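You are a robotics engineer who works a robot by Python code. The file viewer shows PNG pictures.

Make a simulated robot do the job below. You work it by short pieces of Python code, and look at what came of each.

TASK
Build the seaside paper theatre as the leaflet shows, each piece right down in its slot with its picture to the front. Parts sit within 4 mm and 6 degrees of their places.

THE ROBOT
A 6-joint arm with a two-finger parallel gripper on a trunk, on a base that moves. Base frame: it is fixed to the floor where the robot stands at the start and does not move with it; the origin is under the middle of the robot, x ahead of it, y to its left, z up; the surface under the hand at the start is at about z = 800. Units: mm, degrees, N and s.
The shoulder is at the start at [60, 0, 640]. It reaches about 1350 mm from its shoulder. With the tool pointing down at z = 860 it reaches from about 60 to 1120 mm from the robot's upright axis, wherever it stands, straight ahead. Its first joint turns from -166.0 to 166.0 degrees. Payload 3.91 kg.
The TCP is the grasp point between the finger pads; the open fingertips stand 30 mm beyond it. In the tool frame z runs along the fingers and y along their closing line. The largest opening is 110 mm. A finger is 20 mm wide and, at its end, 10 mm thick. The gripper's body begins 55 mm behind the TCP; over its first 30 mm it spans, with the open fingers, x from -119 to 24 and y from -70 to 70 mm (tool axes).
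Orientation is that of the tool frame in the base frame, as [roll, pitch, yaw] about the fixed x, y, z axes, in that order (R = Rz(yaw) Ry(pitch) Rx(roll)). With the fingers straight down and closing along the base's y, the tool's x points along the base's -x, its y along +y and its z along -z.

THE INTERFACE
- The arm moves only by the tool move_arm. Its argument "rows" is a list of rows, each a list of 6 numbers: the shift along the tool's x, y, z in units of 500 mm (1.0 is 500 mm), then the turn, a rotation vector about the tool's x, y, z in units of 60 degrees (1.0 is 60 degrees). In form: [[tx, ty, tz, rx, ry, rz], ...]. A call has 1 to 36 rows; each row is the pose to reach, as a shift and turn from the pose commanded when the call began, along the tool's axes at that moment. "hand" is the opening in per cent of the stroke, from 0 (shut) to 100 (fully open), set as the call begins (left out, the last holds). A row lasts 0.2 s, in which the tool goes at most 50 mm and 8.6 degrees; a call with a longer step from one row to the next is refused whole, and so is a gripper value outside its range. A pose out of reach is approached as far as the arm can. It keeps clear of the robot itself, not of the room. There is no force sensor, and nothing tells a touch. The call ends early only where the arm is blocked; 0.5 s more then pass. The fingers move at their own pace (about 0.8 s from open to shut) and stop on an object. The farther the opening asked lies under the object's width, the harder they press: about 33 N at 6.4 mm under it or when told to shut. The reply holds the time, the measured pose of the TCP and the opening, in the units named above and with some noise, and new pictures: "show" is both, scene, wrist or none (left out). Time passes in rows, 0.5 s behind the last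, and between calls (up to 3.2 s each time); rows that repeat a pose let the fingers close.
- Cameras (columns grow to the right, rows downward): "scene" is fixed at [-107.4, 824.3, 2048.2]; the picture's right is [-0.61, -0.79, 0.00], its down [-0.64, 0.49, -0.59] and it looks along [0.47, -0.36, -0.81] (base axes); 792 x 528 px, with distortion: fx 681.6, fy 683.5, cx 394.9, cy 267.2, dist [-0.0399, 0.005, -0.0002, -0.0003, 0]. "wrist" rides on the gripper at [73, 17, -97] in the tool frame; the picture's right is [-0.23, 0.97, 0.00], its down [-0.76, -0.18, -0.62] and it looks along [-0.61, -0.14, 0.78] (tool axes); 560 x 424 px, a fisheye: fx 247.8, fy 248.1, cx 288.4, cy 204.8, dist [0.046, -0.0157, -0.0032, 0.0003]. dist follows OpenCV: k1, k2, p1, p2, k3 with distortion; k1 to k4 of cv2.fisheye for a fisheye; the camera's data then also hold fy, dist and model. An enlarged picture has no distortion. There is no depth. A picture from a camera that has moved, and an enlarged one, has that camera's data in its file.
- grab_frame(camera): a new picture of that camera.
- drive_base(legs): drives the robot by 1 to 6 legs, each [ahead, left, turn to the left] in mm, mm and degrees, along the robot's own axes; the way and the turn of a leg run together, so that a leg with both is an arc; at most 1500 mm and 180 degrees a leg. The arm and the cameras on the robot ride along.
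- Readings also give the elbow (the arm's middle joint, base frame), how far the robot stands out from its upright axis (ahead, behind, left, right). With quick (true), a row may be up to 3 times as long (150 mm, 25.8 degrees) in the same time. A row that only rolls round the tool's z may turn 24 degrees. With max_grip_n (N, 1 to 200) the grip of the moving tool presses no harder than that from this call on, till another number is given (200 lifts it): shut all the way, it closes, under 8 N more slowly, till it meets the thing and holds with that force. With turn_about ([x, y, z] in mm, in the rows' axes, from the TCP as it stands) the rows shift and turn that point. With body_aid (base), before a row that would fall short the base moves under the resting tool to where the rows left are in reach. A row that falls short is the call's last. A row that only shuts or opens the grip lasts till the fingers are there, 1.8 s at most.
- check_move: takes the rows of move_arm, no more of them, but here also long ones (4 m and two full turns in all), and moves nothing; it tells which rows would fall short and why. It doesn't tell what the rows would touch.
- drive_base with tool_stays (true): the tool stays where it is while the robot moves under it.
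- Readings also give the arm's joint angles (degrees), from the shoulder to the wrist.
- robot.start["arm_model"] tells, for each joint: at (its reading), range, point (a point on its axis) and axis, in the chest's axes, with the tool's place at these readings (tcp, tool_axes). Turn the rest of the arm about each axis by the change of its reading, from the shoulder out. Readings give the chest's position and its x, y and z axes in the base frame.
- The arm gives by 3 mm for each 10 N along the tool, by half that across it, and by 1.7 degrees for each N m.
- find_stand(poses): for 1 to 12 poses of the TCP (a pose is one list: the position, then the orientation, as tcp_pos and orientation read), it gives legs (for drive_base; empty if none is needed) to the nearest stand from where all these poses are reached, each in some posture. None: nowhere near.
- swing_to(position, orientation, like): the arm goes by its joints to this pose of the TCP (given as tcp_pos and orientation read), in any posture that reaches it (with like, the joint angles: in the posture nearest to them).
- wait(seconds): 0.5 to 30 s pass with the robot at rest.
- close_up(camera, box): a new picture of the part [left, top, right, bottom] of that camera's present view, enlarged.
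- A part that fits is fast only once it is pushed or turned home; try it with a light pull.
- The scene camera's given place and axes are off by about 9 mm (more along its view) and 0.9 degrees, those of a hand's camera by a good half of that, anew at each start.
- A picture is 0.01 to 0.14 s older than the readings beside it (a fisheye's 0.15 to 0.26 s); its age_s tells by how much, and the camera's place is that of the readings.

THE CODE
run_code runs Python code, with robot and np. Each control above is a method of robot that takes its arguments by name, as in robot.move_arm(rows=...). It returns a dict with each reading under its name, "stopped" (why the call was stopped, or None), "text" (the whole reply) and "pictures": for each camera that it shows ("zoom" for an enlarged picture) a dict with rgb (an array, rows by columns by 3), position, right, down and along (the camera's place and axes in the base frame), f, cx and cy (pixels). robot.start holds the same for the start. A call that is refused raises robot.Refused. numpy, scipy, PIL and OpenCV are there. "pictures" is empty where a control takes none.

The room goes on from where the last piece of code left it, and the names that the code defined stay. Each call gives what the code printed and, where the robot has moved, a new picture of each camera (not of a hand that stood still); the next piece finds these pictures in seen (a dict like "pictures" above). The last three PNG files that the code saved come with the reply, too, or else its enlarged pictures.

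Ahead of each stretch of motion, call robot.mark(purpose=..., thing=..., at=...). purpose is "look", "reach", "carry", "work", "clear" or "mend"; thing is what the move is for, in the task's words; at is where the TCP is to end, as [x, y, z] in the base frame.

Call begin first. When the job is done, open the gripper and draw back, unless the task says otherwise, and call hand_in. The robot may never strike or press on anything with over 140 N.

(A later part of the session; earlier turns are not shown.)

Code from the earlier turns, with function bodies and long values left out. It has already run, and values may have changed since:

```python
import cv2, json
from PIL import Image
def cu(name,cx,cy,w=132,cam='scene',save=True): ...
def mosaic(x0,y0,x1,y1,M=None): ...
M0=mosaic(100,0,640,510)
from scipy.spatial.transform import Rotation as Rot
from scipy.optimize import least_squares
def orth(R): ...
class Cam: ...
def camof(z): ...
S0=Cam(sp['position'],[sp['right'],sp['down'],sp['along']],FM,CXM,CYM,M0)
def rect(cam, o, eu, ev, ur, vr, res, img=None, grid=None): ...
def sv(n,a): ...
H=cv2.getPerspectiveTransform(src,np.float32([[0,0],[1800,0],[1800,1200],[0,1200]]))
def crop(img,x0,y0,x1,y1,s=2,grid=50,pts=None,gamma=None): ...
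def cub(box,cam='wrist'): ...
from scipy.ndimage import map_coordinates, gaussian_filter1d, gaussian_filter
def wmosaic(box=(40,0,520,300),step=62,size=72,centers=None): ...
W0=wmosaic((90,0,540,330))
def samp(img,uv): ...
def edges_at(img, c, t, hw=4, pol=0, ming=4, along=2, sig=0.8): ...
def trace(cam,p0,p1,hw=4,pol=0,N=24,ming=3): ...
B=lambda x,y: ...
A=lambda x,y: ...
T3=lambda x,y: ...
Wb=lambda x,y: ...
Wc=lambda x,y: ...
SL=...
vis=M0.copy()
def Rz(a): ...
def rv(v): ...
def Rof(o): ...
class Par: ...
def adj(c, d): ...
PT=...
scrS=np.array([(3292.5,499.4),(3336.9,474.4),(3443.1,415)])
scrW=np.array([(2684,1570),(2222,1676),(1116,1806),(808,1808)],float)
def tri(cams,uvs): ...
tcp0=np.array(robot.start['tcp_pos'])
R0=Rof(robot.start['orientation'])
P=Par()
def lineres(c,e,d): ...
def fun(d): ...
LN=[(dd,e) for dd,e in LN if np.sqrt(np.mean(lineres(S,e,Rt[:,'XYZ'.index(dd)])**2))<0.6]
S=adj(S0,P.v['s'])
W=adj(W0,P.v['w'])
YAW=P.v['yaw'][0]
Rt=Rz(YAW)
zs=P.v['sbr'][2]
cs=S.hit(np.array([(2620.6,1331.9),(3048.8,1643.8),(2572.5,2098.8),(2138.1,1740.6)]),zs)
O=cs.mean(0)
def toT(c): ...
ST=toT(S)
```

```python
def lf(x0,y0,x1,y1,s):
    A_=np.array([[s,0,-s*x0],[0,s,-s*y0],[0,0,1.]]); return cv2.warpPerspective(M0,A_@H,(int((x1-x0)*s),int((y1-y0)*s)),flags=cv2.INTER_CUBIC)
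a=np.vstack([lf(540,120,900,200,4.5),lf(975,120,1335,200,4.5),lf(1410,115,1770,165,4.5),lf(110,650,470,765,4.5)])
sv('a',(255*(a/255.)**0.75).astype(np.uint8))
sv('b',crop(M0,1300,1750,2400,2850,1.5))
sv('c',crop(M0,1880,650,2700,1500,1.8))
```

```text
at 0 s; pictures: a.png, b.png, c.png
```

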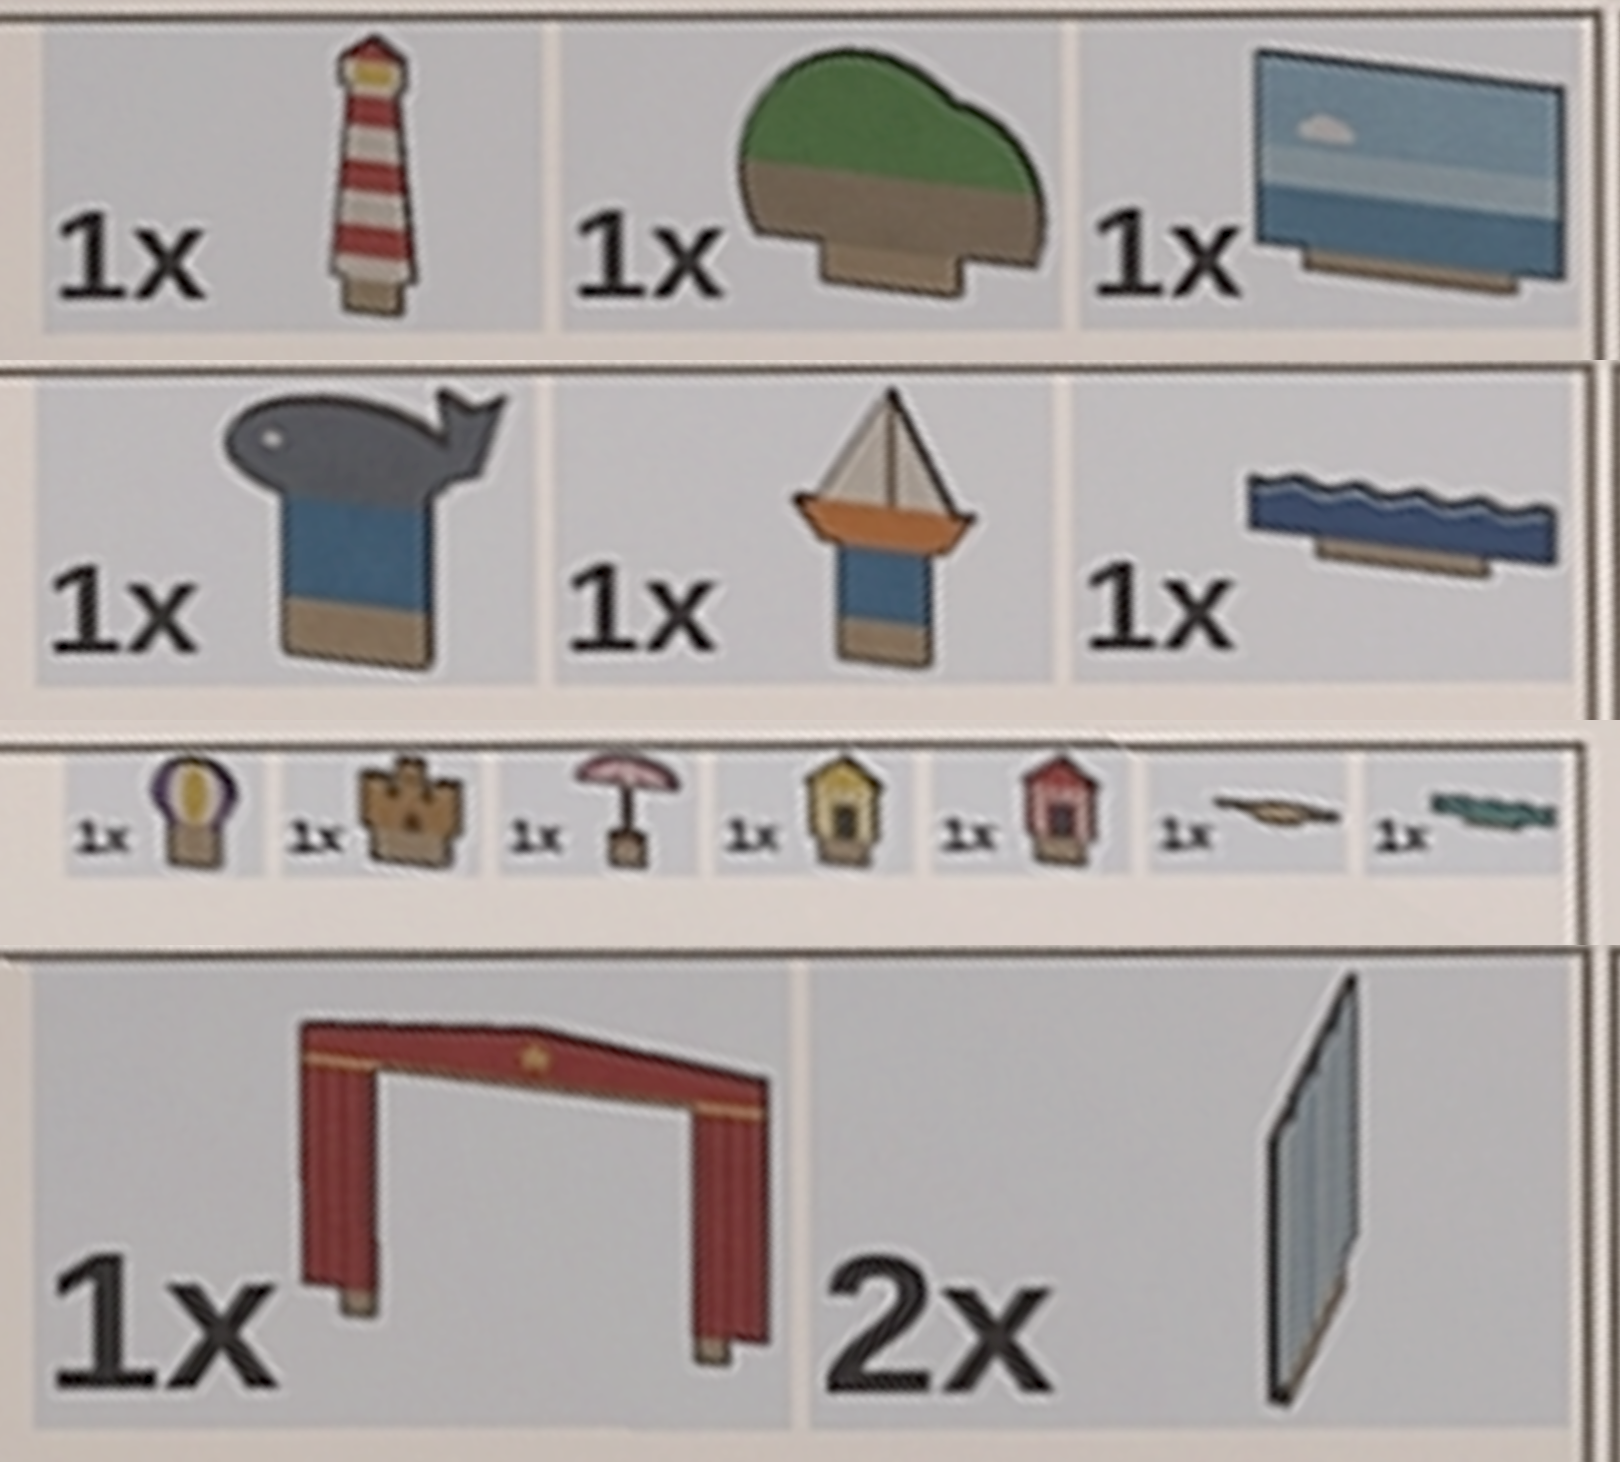

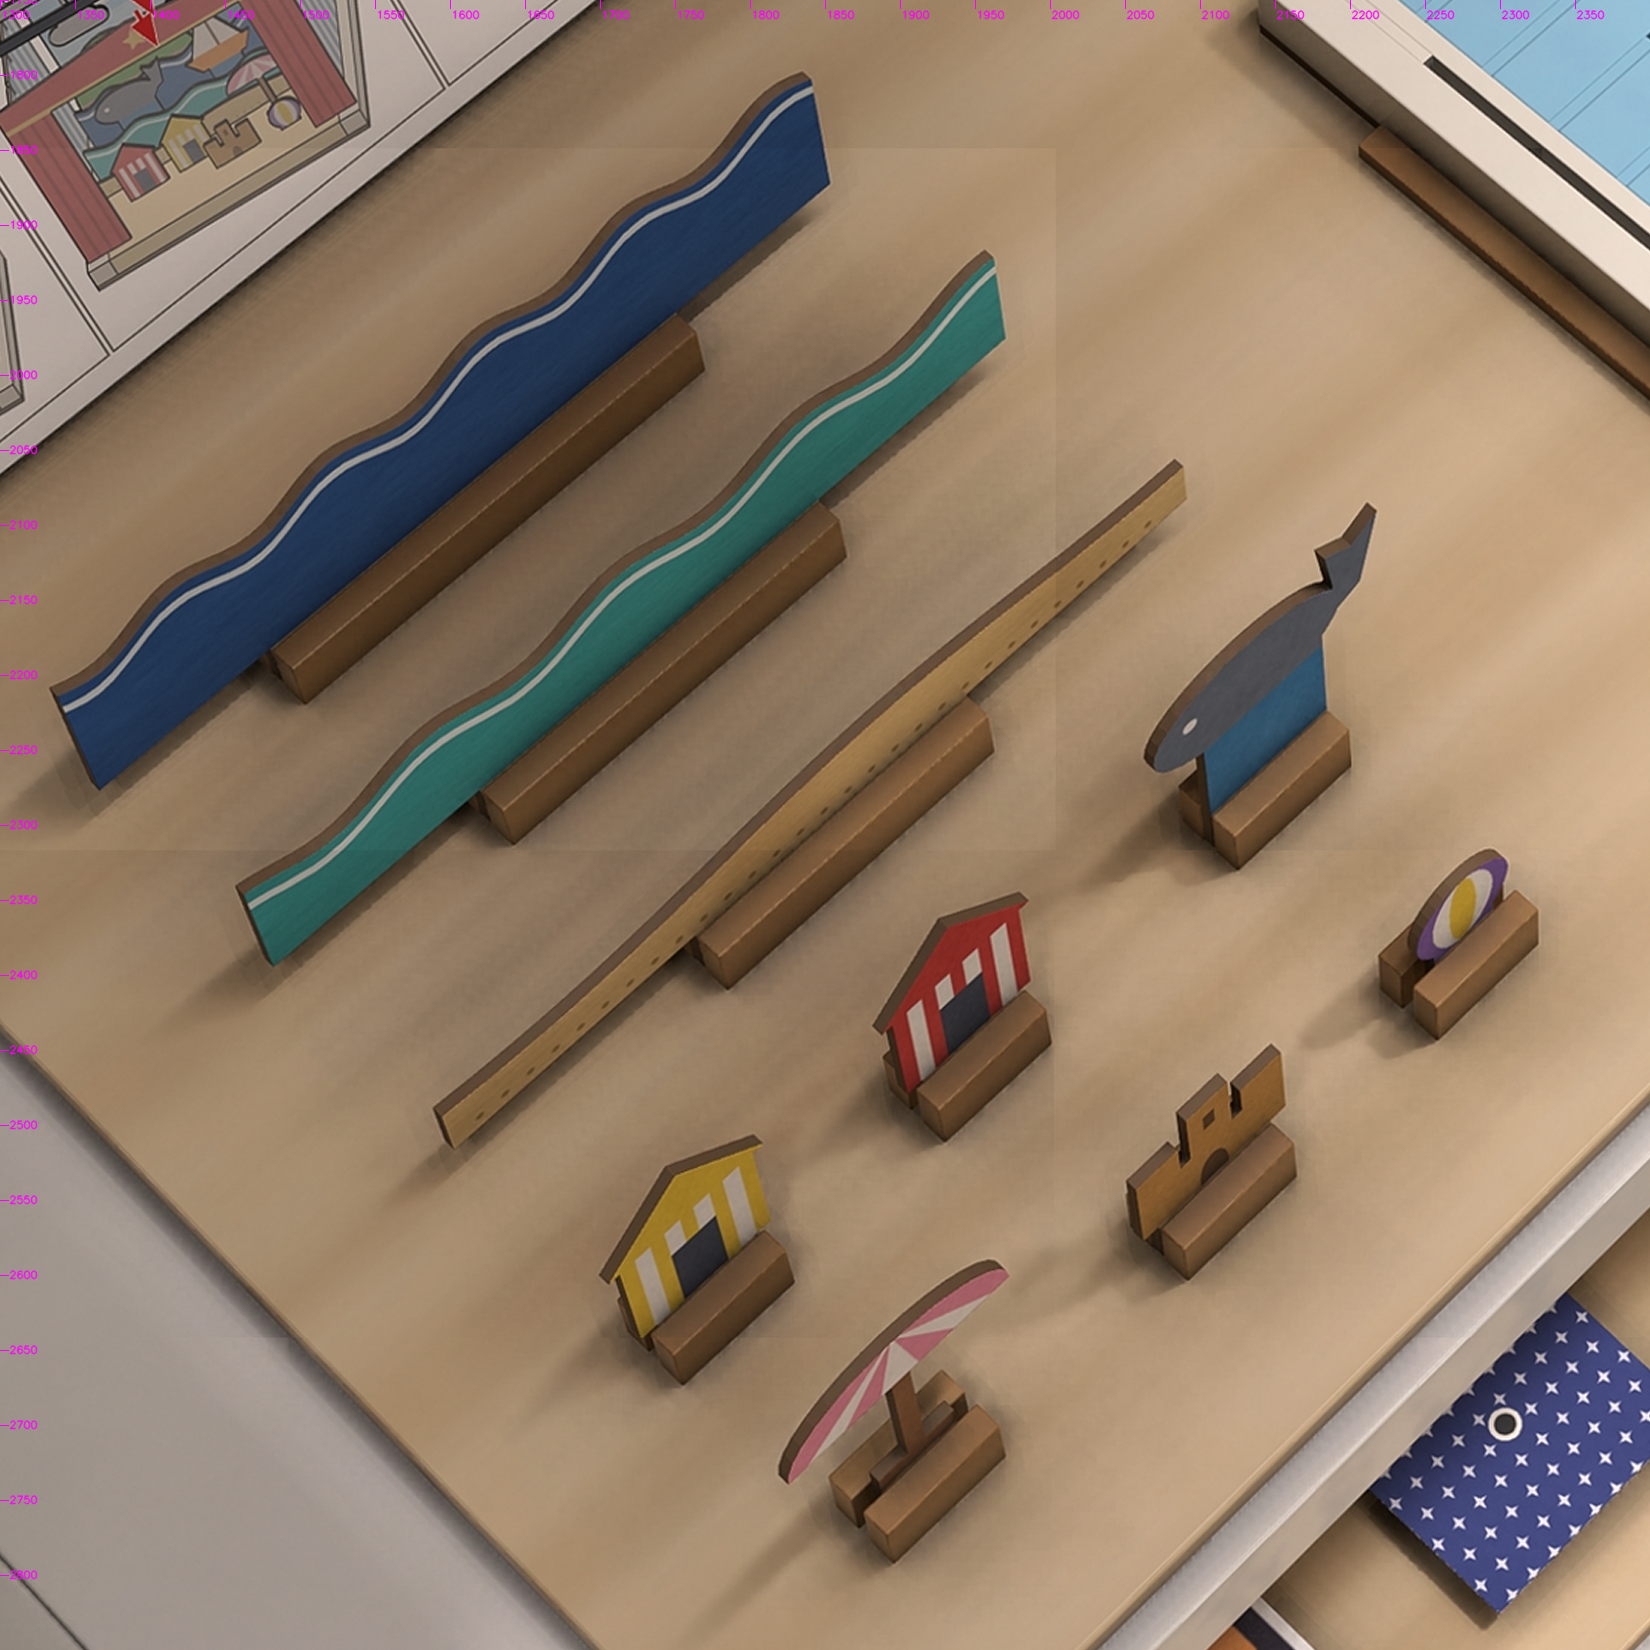

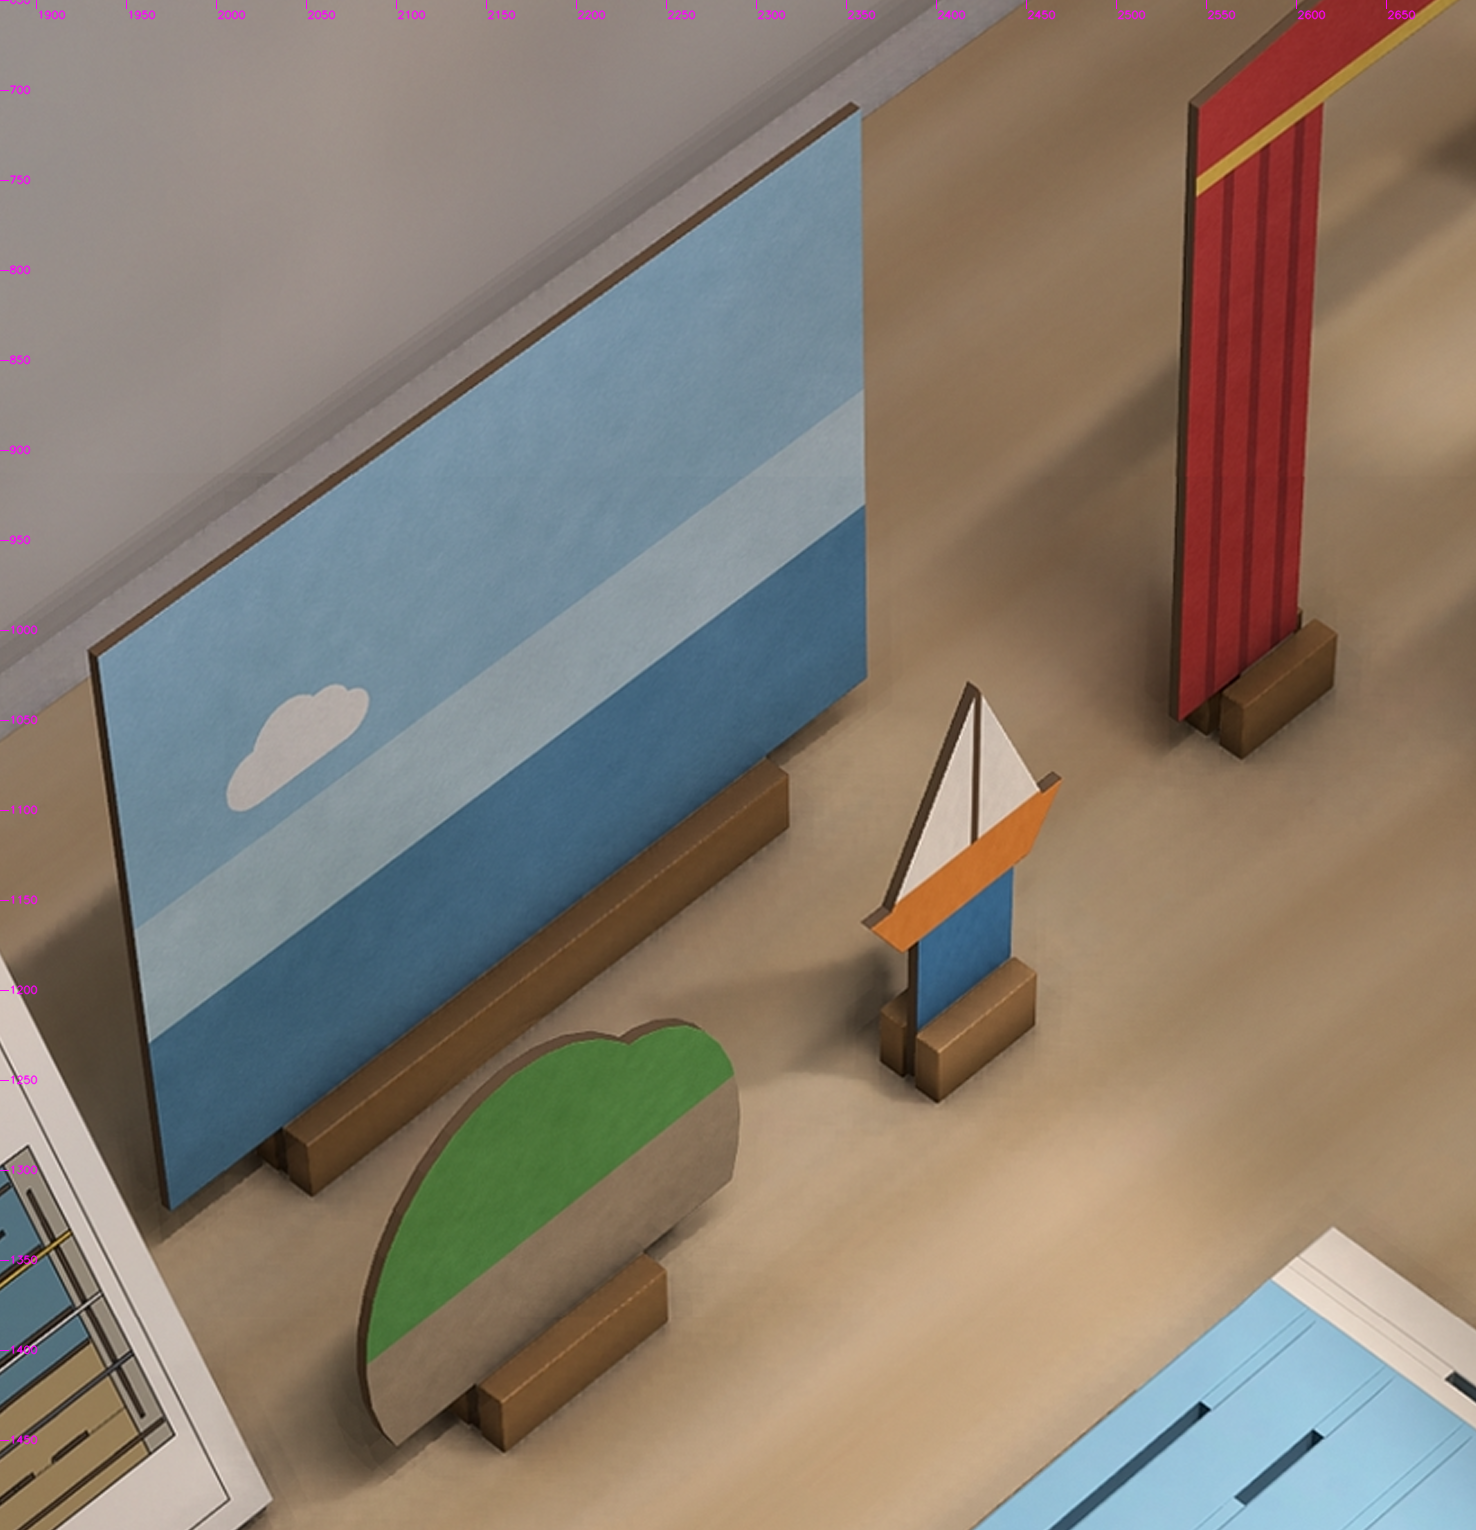

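```python
Cc=lambda x,y:(1880+x/1.8,650+y/1.8); Cb=lambda x,y:(1300+x/1.5,1750+y/1.5)
HB={'back':(Cc(312,1196),Cc(789,826)),'island':(Cc(504,1452),Cc(668,1321)),'boat':(Cc(937,1103),Cc(1036,1023)),'archL':(Cc(1241,759),Cc(1336,686)),
'blue':(Cb(305,704),Cb(705,371)),'green':(Cb(514,845),Cb(847,553)),'sand':(Cb(728,990),Cb(994,749)),'whale':(Cb(1239,869),Cb(1351,765)),'ball':(Cb(1438,1040),Cb(1539,942)),
'red':(Cb(945,1142),Cb(1052,1043)),'castle':(Cb(1188,1280),Cb(1297,1175)),'yellow':(Cb(683,1385),Cb(795,1280)),'parasol':(Cb(894,1563),Cb(1006,1455)),
'light':(A(487,1147),A(552,1090)),'wallF':(A(688,973),A(912,780)),'wallB':(A(442,927),A(442,927))}
ZB=-22.4
for k,(a,b) in HB.items():
    p=ST.hit(np.array([a,b]),ZB); print(k,p[0,:2],p[1,:2],'len',round(p[0,1]-p[1,1],1),'yc',round(p[:,1].mean(),1))
print('stage bottom',ST.hit(np.array(B(752,1326)),-104.2,0))
p=ST.hit(np.array(Cc(937,1103)),ZB); t=ST.hit(np.array(Cc(937,1048)),p[0],0); print(t, ST.hit(np.array(Cc(917,1036)),t[2]), ST.hit(np.array([Cc(903,1076),Cc(881,1060)]),ZB))
for q in [(669,1261),(807,1359),(950,1459),(1105,867),(1242,954),(1384,1044)]: print(ST.hit(np.array(A(*q)),ZB))
```

```text
back [281.06   3.81] [ 281.19 -145.35] len 149.2 yc -70.8
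island [201.41  23.82] [201.16 -25.41] len 49.2 yc -0.8
boat [ 201.35 -109.66] [ 201.37 -141.58] len 31.9 yc -125.6
archL [ 221.39 -231.48] [ 220.8  -263.35] len 31.9 yc -247.4
blue [131.6  402.69] [131.22 283.84] len 118.8 yc 343.3
green [ 71.6  392.71] [ 72.31 292.96] len 99.8 yc 342.8
sand [ 11.77 382.88] [ 12.27 303.32] len 79.6 yc 343.1
whale [-47.96 285.77] [-47.94 250.85] len 34.9 yc 268.3
ball [-107.87  284.04] [-107.74  252.39] len 31.7 yc 268.2
red [-48.   373.97] [-48.05 342.49] len 31.5 yc 358.2
castle [-107.78  359.35] [-107.76  326.9 ] len 32.5 yc 343.1
yellow [-47.99 448.56] [-47.81 416.94] len 31.6 yc 432.8
parasol [-107.79  443.59] [-107.76  412.02] len 31.6 yc 427.8
light [  71.51 -224.58] [  71.7  -257.02] len 32.4 yc -240.8
wallF [  71.51 -325.95] [  71.26 -445.07] len 119.1 yc -385.5
wallB [ 141.75 -285.71] [ 141.75 -285.71] len 0.0 yc -285.7
stage bottom [-104.2   128.86  -21.9 ]
[ 201.35 -109.3    -3.45] [ 206.82 -108.75   -3.45] [[ 212.03 -110.06  -22.4 ]
 [ 218.69 -110.01  -22.4 ]]
[   1.34 -228.69  -22.4 ]
[ -53.14 -228.19  -22.4 ]
[-107.7  -228.15  -22.4 ]
[   1.64 -457.97  -22.4 ]
[ -53.09 -457.84  -22.4 ]
[-108.32 -457.78  -22.4 ]
at 0 s; pictures: none, as the robot has not moved
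```

```python
HP={}
for k,(a,b) in HB.items():
    p=ST.hit(np.array([a,b]),ZB); HP[k]=[p[:,0].mean()+8.7,p[:,1].mean()]
HP['wallB'][1]=-285.7-59.6
def face(k,w,h,res=4,cam=None,dy=0,z0=-25):
    x,y=HP[k]; y+=dy
    return rect(cam or ST,[x-1.5,y,0],[0,-1,0],[0,0,1],(-w/2,w/2),(z0,h),res,grid=10)
def hcat(L):
    h=max(a.shape[0] for a in L); return np.hstack([np.pad(a,((h-a.shape[0],0),(0,4),(0,0))) for a in L])
def vcat(L):
    w=max(a.shape[1] for a in L); return np.vstack([np.pad(a,((0,4),(0,w-a.shape[1]),(0,0))) for a in L])
sv('a',vcat([hcat([face('back',240,170),face('light',50,140),face('island',130,100)]),hcat([face('boat',80,100),face('whale',100,80),face('blue',240,60)])]))
sv('b',vcat([hcat([face('green',240,50,3.5),face('sand',240,40,3.5)]),hcat([face(k,60,55,5.5) for k in ('red','yellow','parasol','castle','ball')])]))
HP['cloud']=[10.2,-343.2];HP['sun']=[-44.4,-343.2];HP['gull']=[-99.3,-343.2];HP['arch']=[HP['archL'][0],HP['archL'][1]-97.5]
sv('c',vcat([hcat([face('arch',270,205,3),face('wallF',190,180,3)]),hcat([face('cloud',280,65,3,z0=-5),face('sun',280,65,3,z0=-5)]),hcat([face('gull',280,65,3,z0=-5),face('wallB',190,180,3,z0=100)])]))
```

```text
at 0 s; pictures: a.png, b.png, c.png
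```

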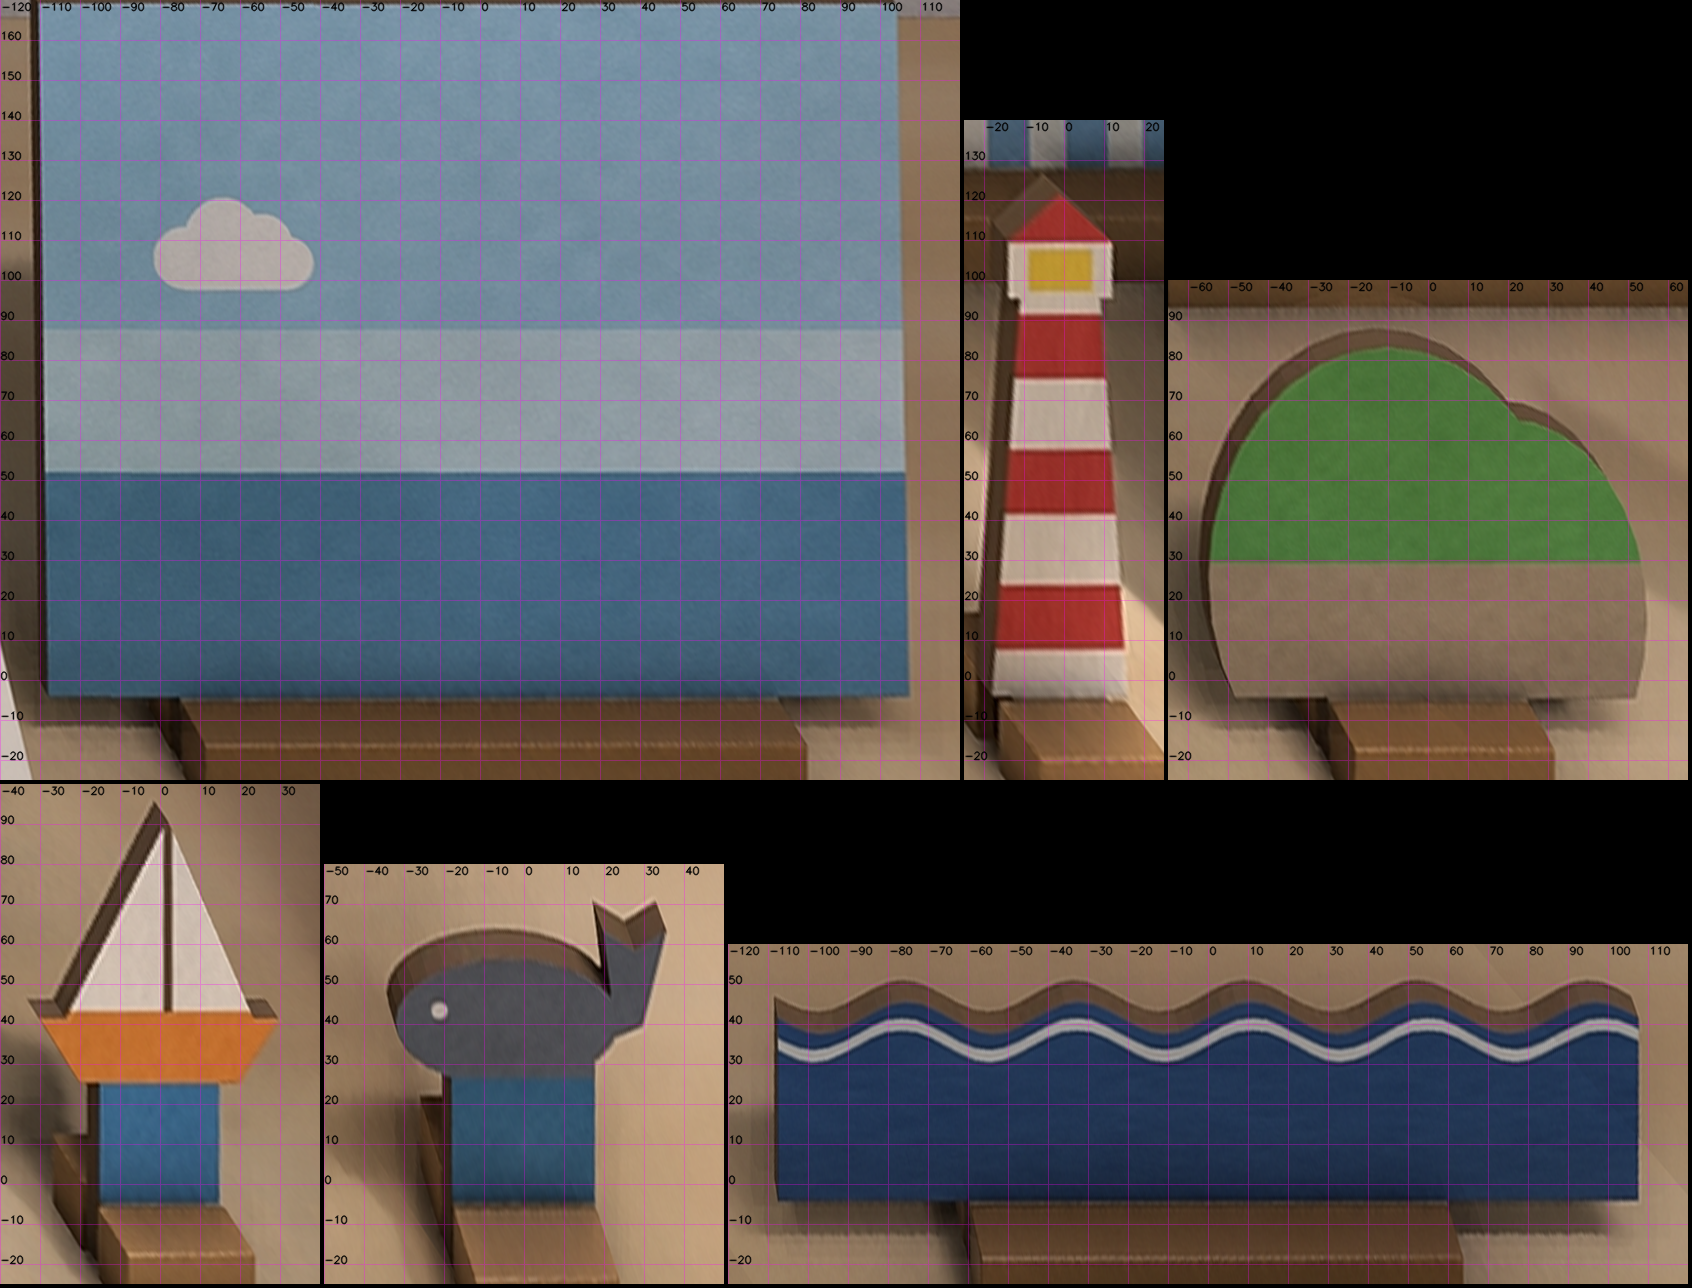

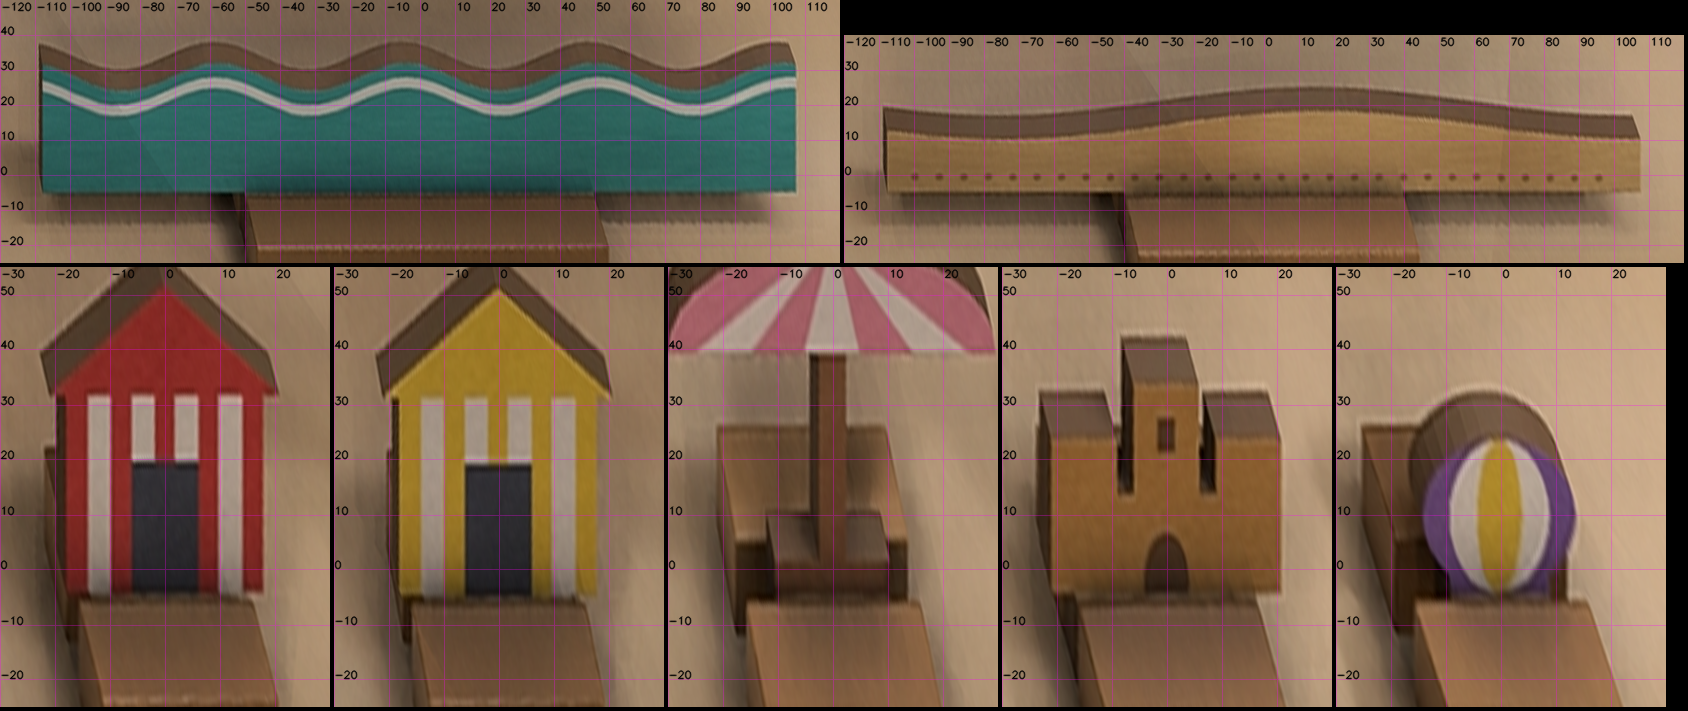

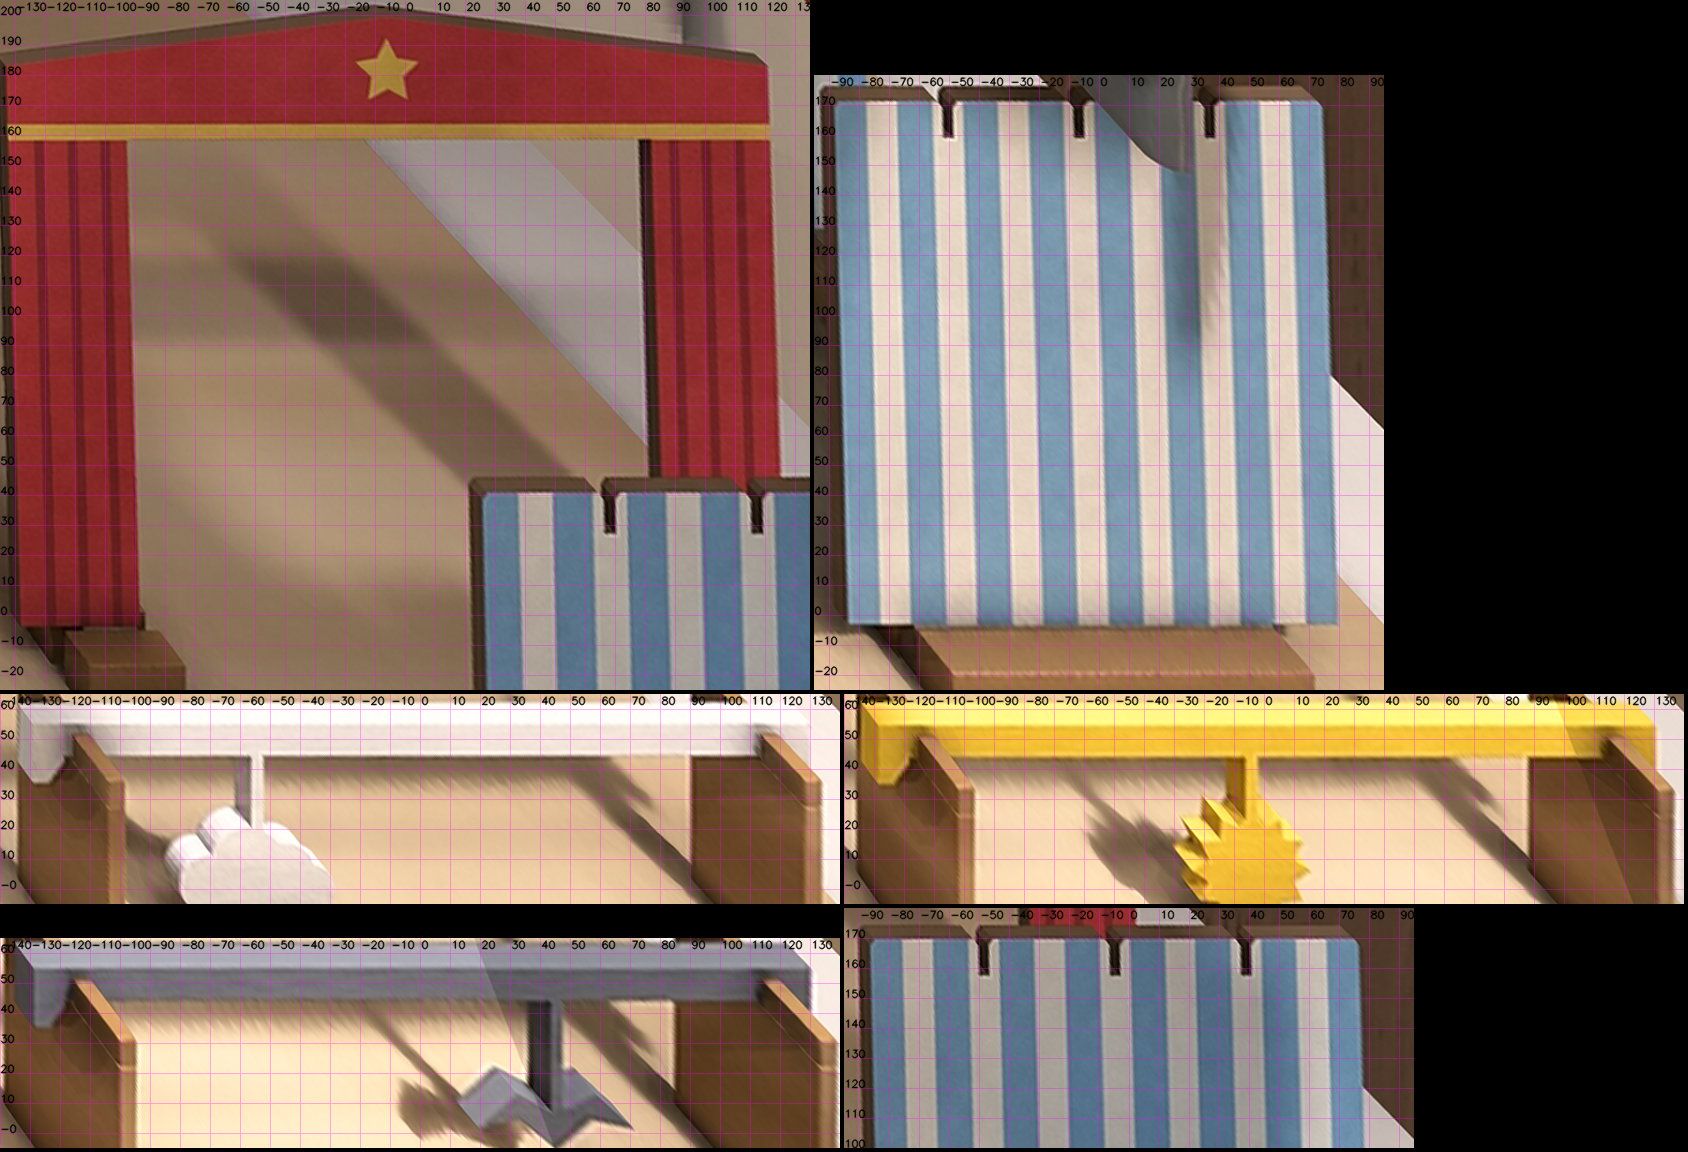

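```python
def toTool(c,tcp,R): return Cam((c.pos-tcp)@R,c.R@R,c.f,c.cx,c.cy,c.img,c.fy,c.dist,c.model)
Sg=toTool(S,tcp0,R0); Wg=toTool(W,tcp0,R0); print(Wg.pos)
g=lambda a,gm=0.7:(255*(a/255.)**gm).astype(np.uint8)
sv('a',g(vcat([rect(Wg,[10,0,0],[0,1,0],[0,0,-1],(-90,90),(-40,70),6,grid=10),rect(Wg,[24,0,0],[0,1,0],[0,0,-1],(-90,90),(40,120),6,grid=10)])))
sv('b',g(hcat([rect(Sg,[10,0,0],[0,1,0],[0,0,-1],(-90,90),(-40,160),4.5,grid=10),rect(Sg,[24,0,0],[0,1,0],[0,0,-1],(-90,90),(-40,160),4.5,grid=10)])))
sv('c',g(hcat([rect(Sg,[0,25,0],[1,0,0],[0,0,-1],(-140,100),(-40,200),3.5,grid=10),rect(Sg,[0,55,0],[1,0,0],[0,0,-1],(-140,100),(-40,200),3.5,grid=10)])))
```

```text
[ 76.01  16.87 -96.35]
at 0 s; pictures: a.png, b.png, c.png
```

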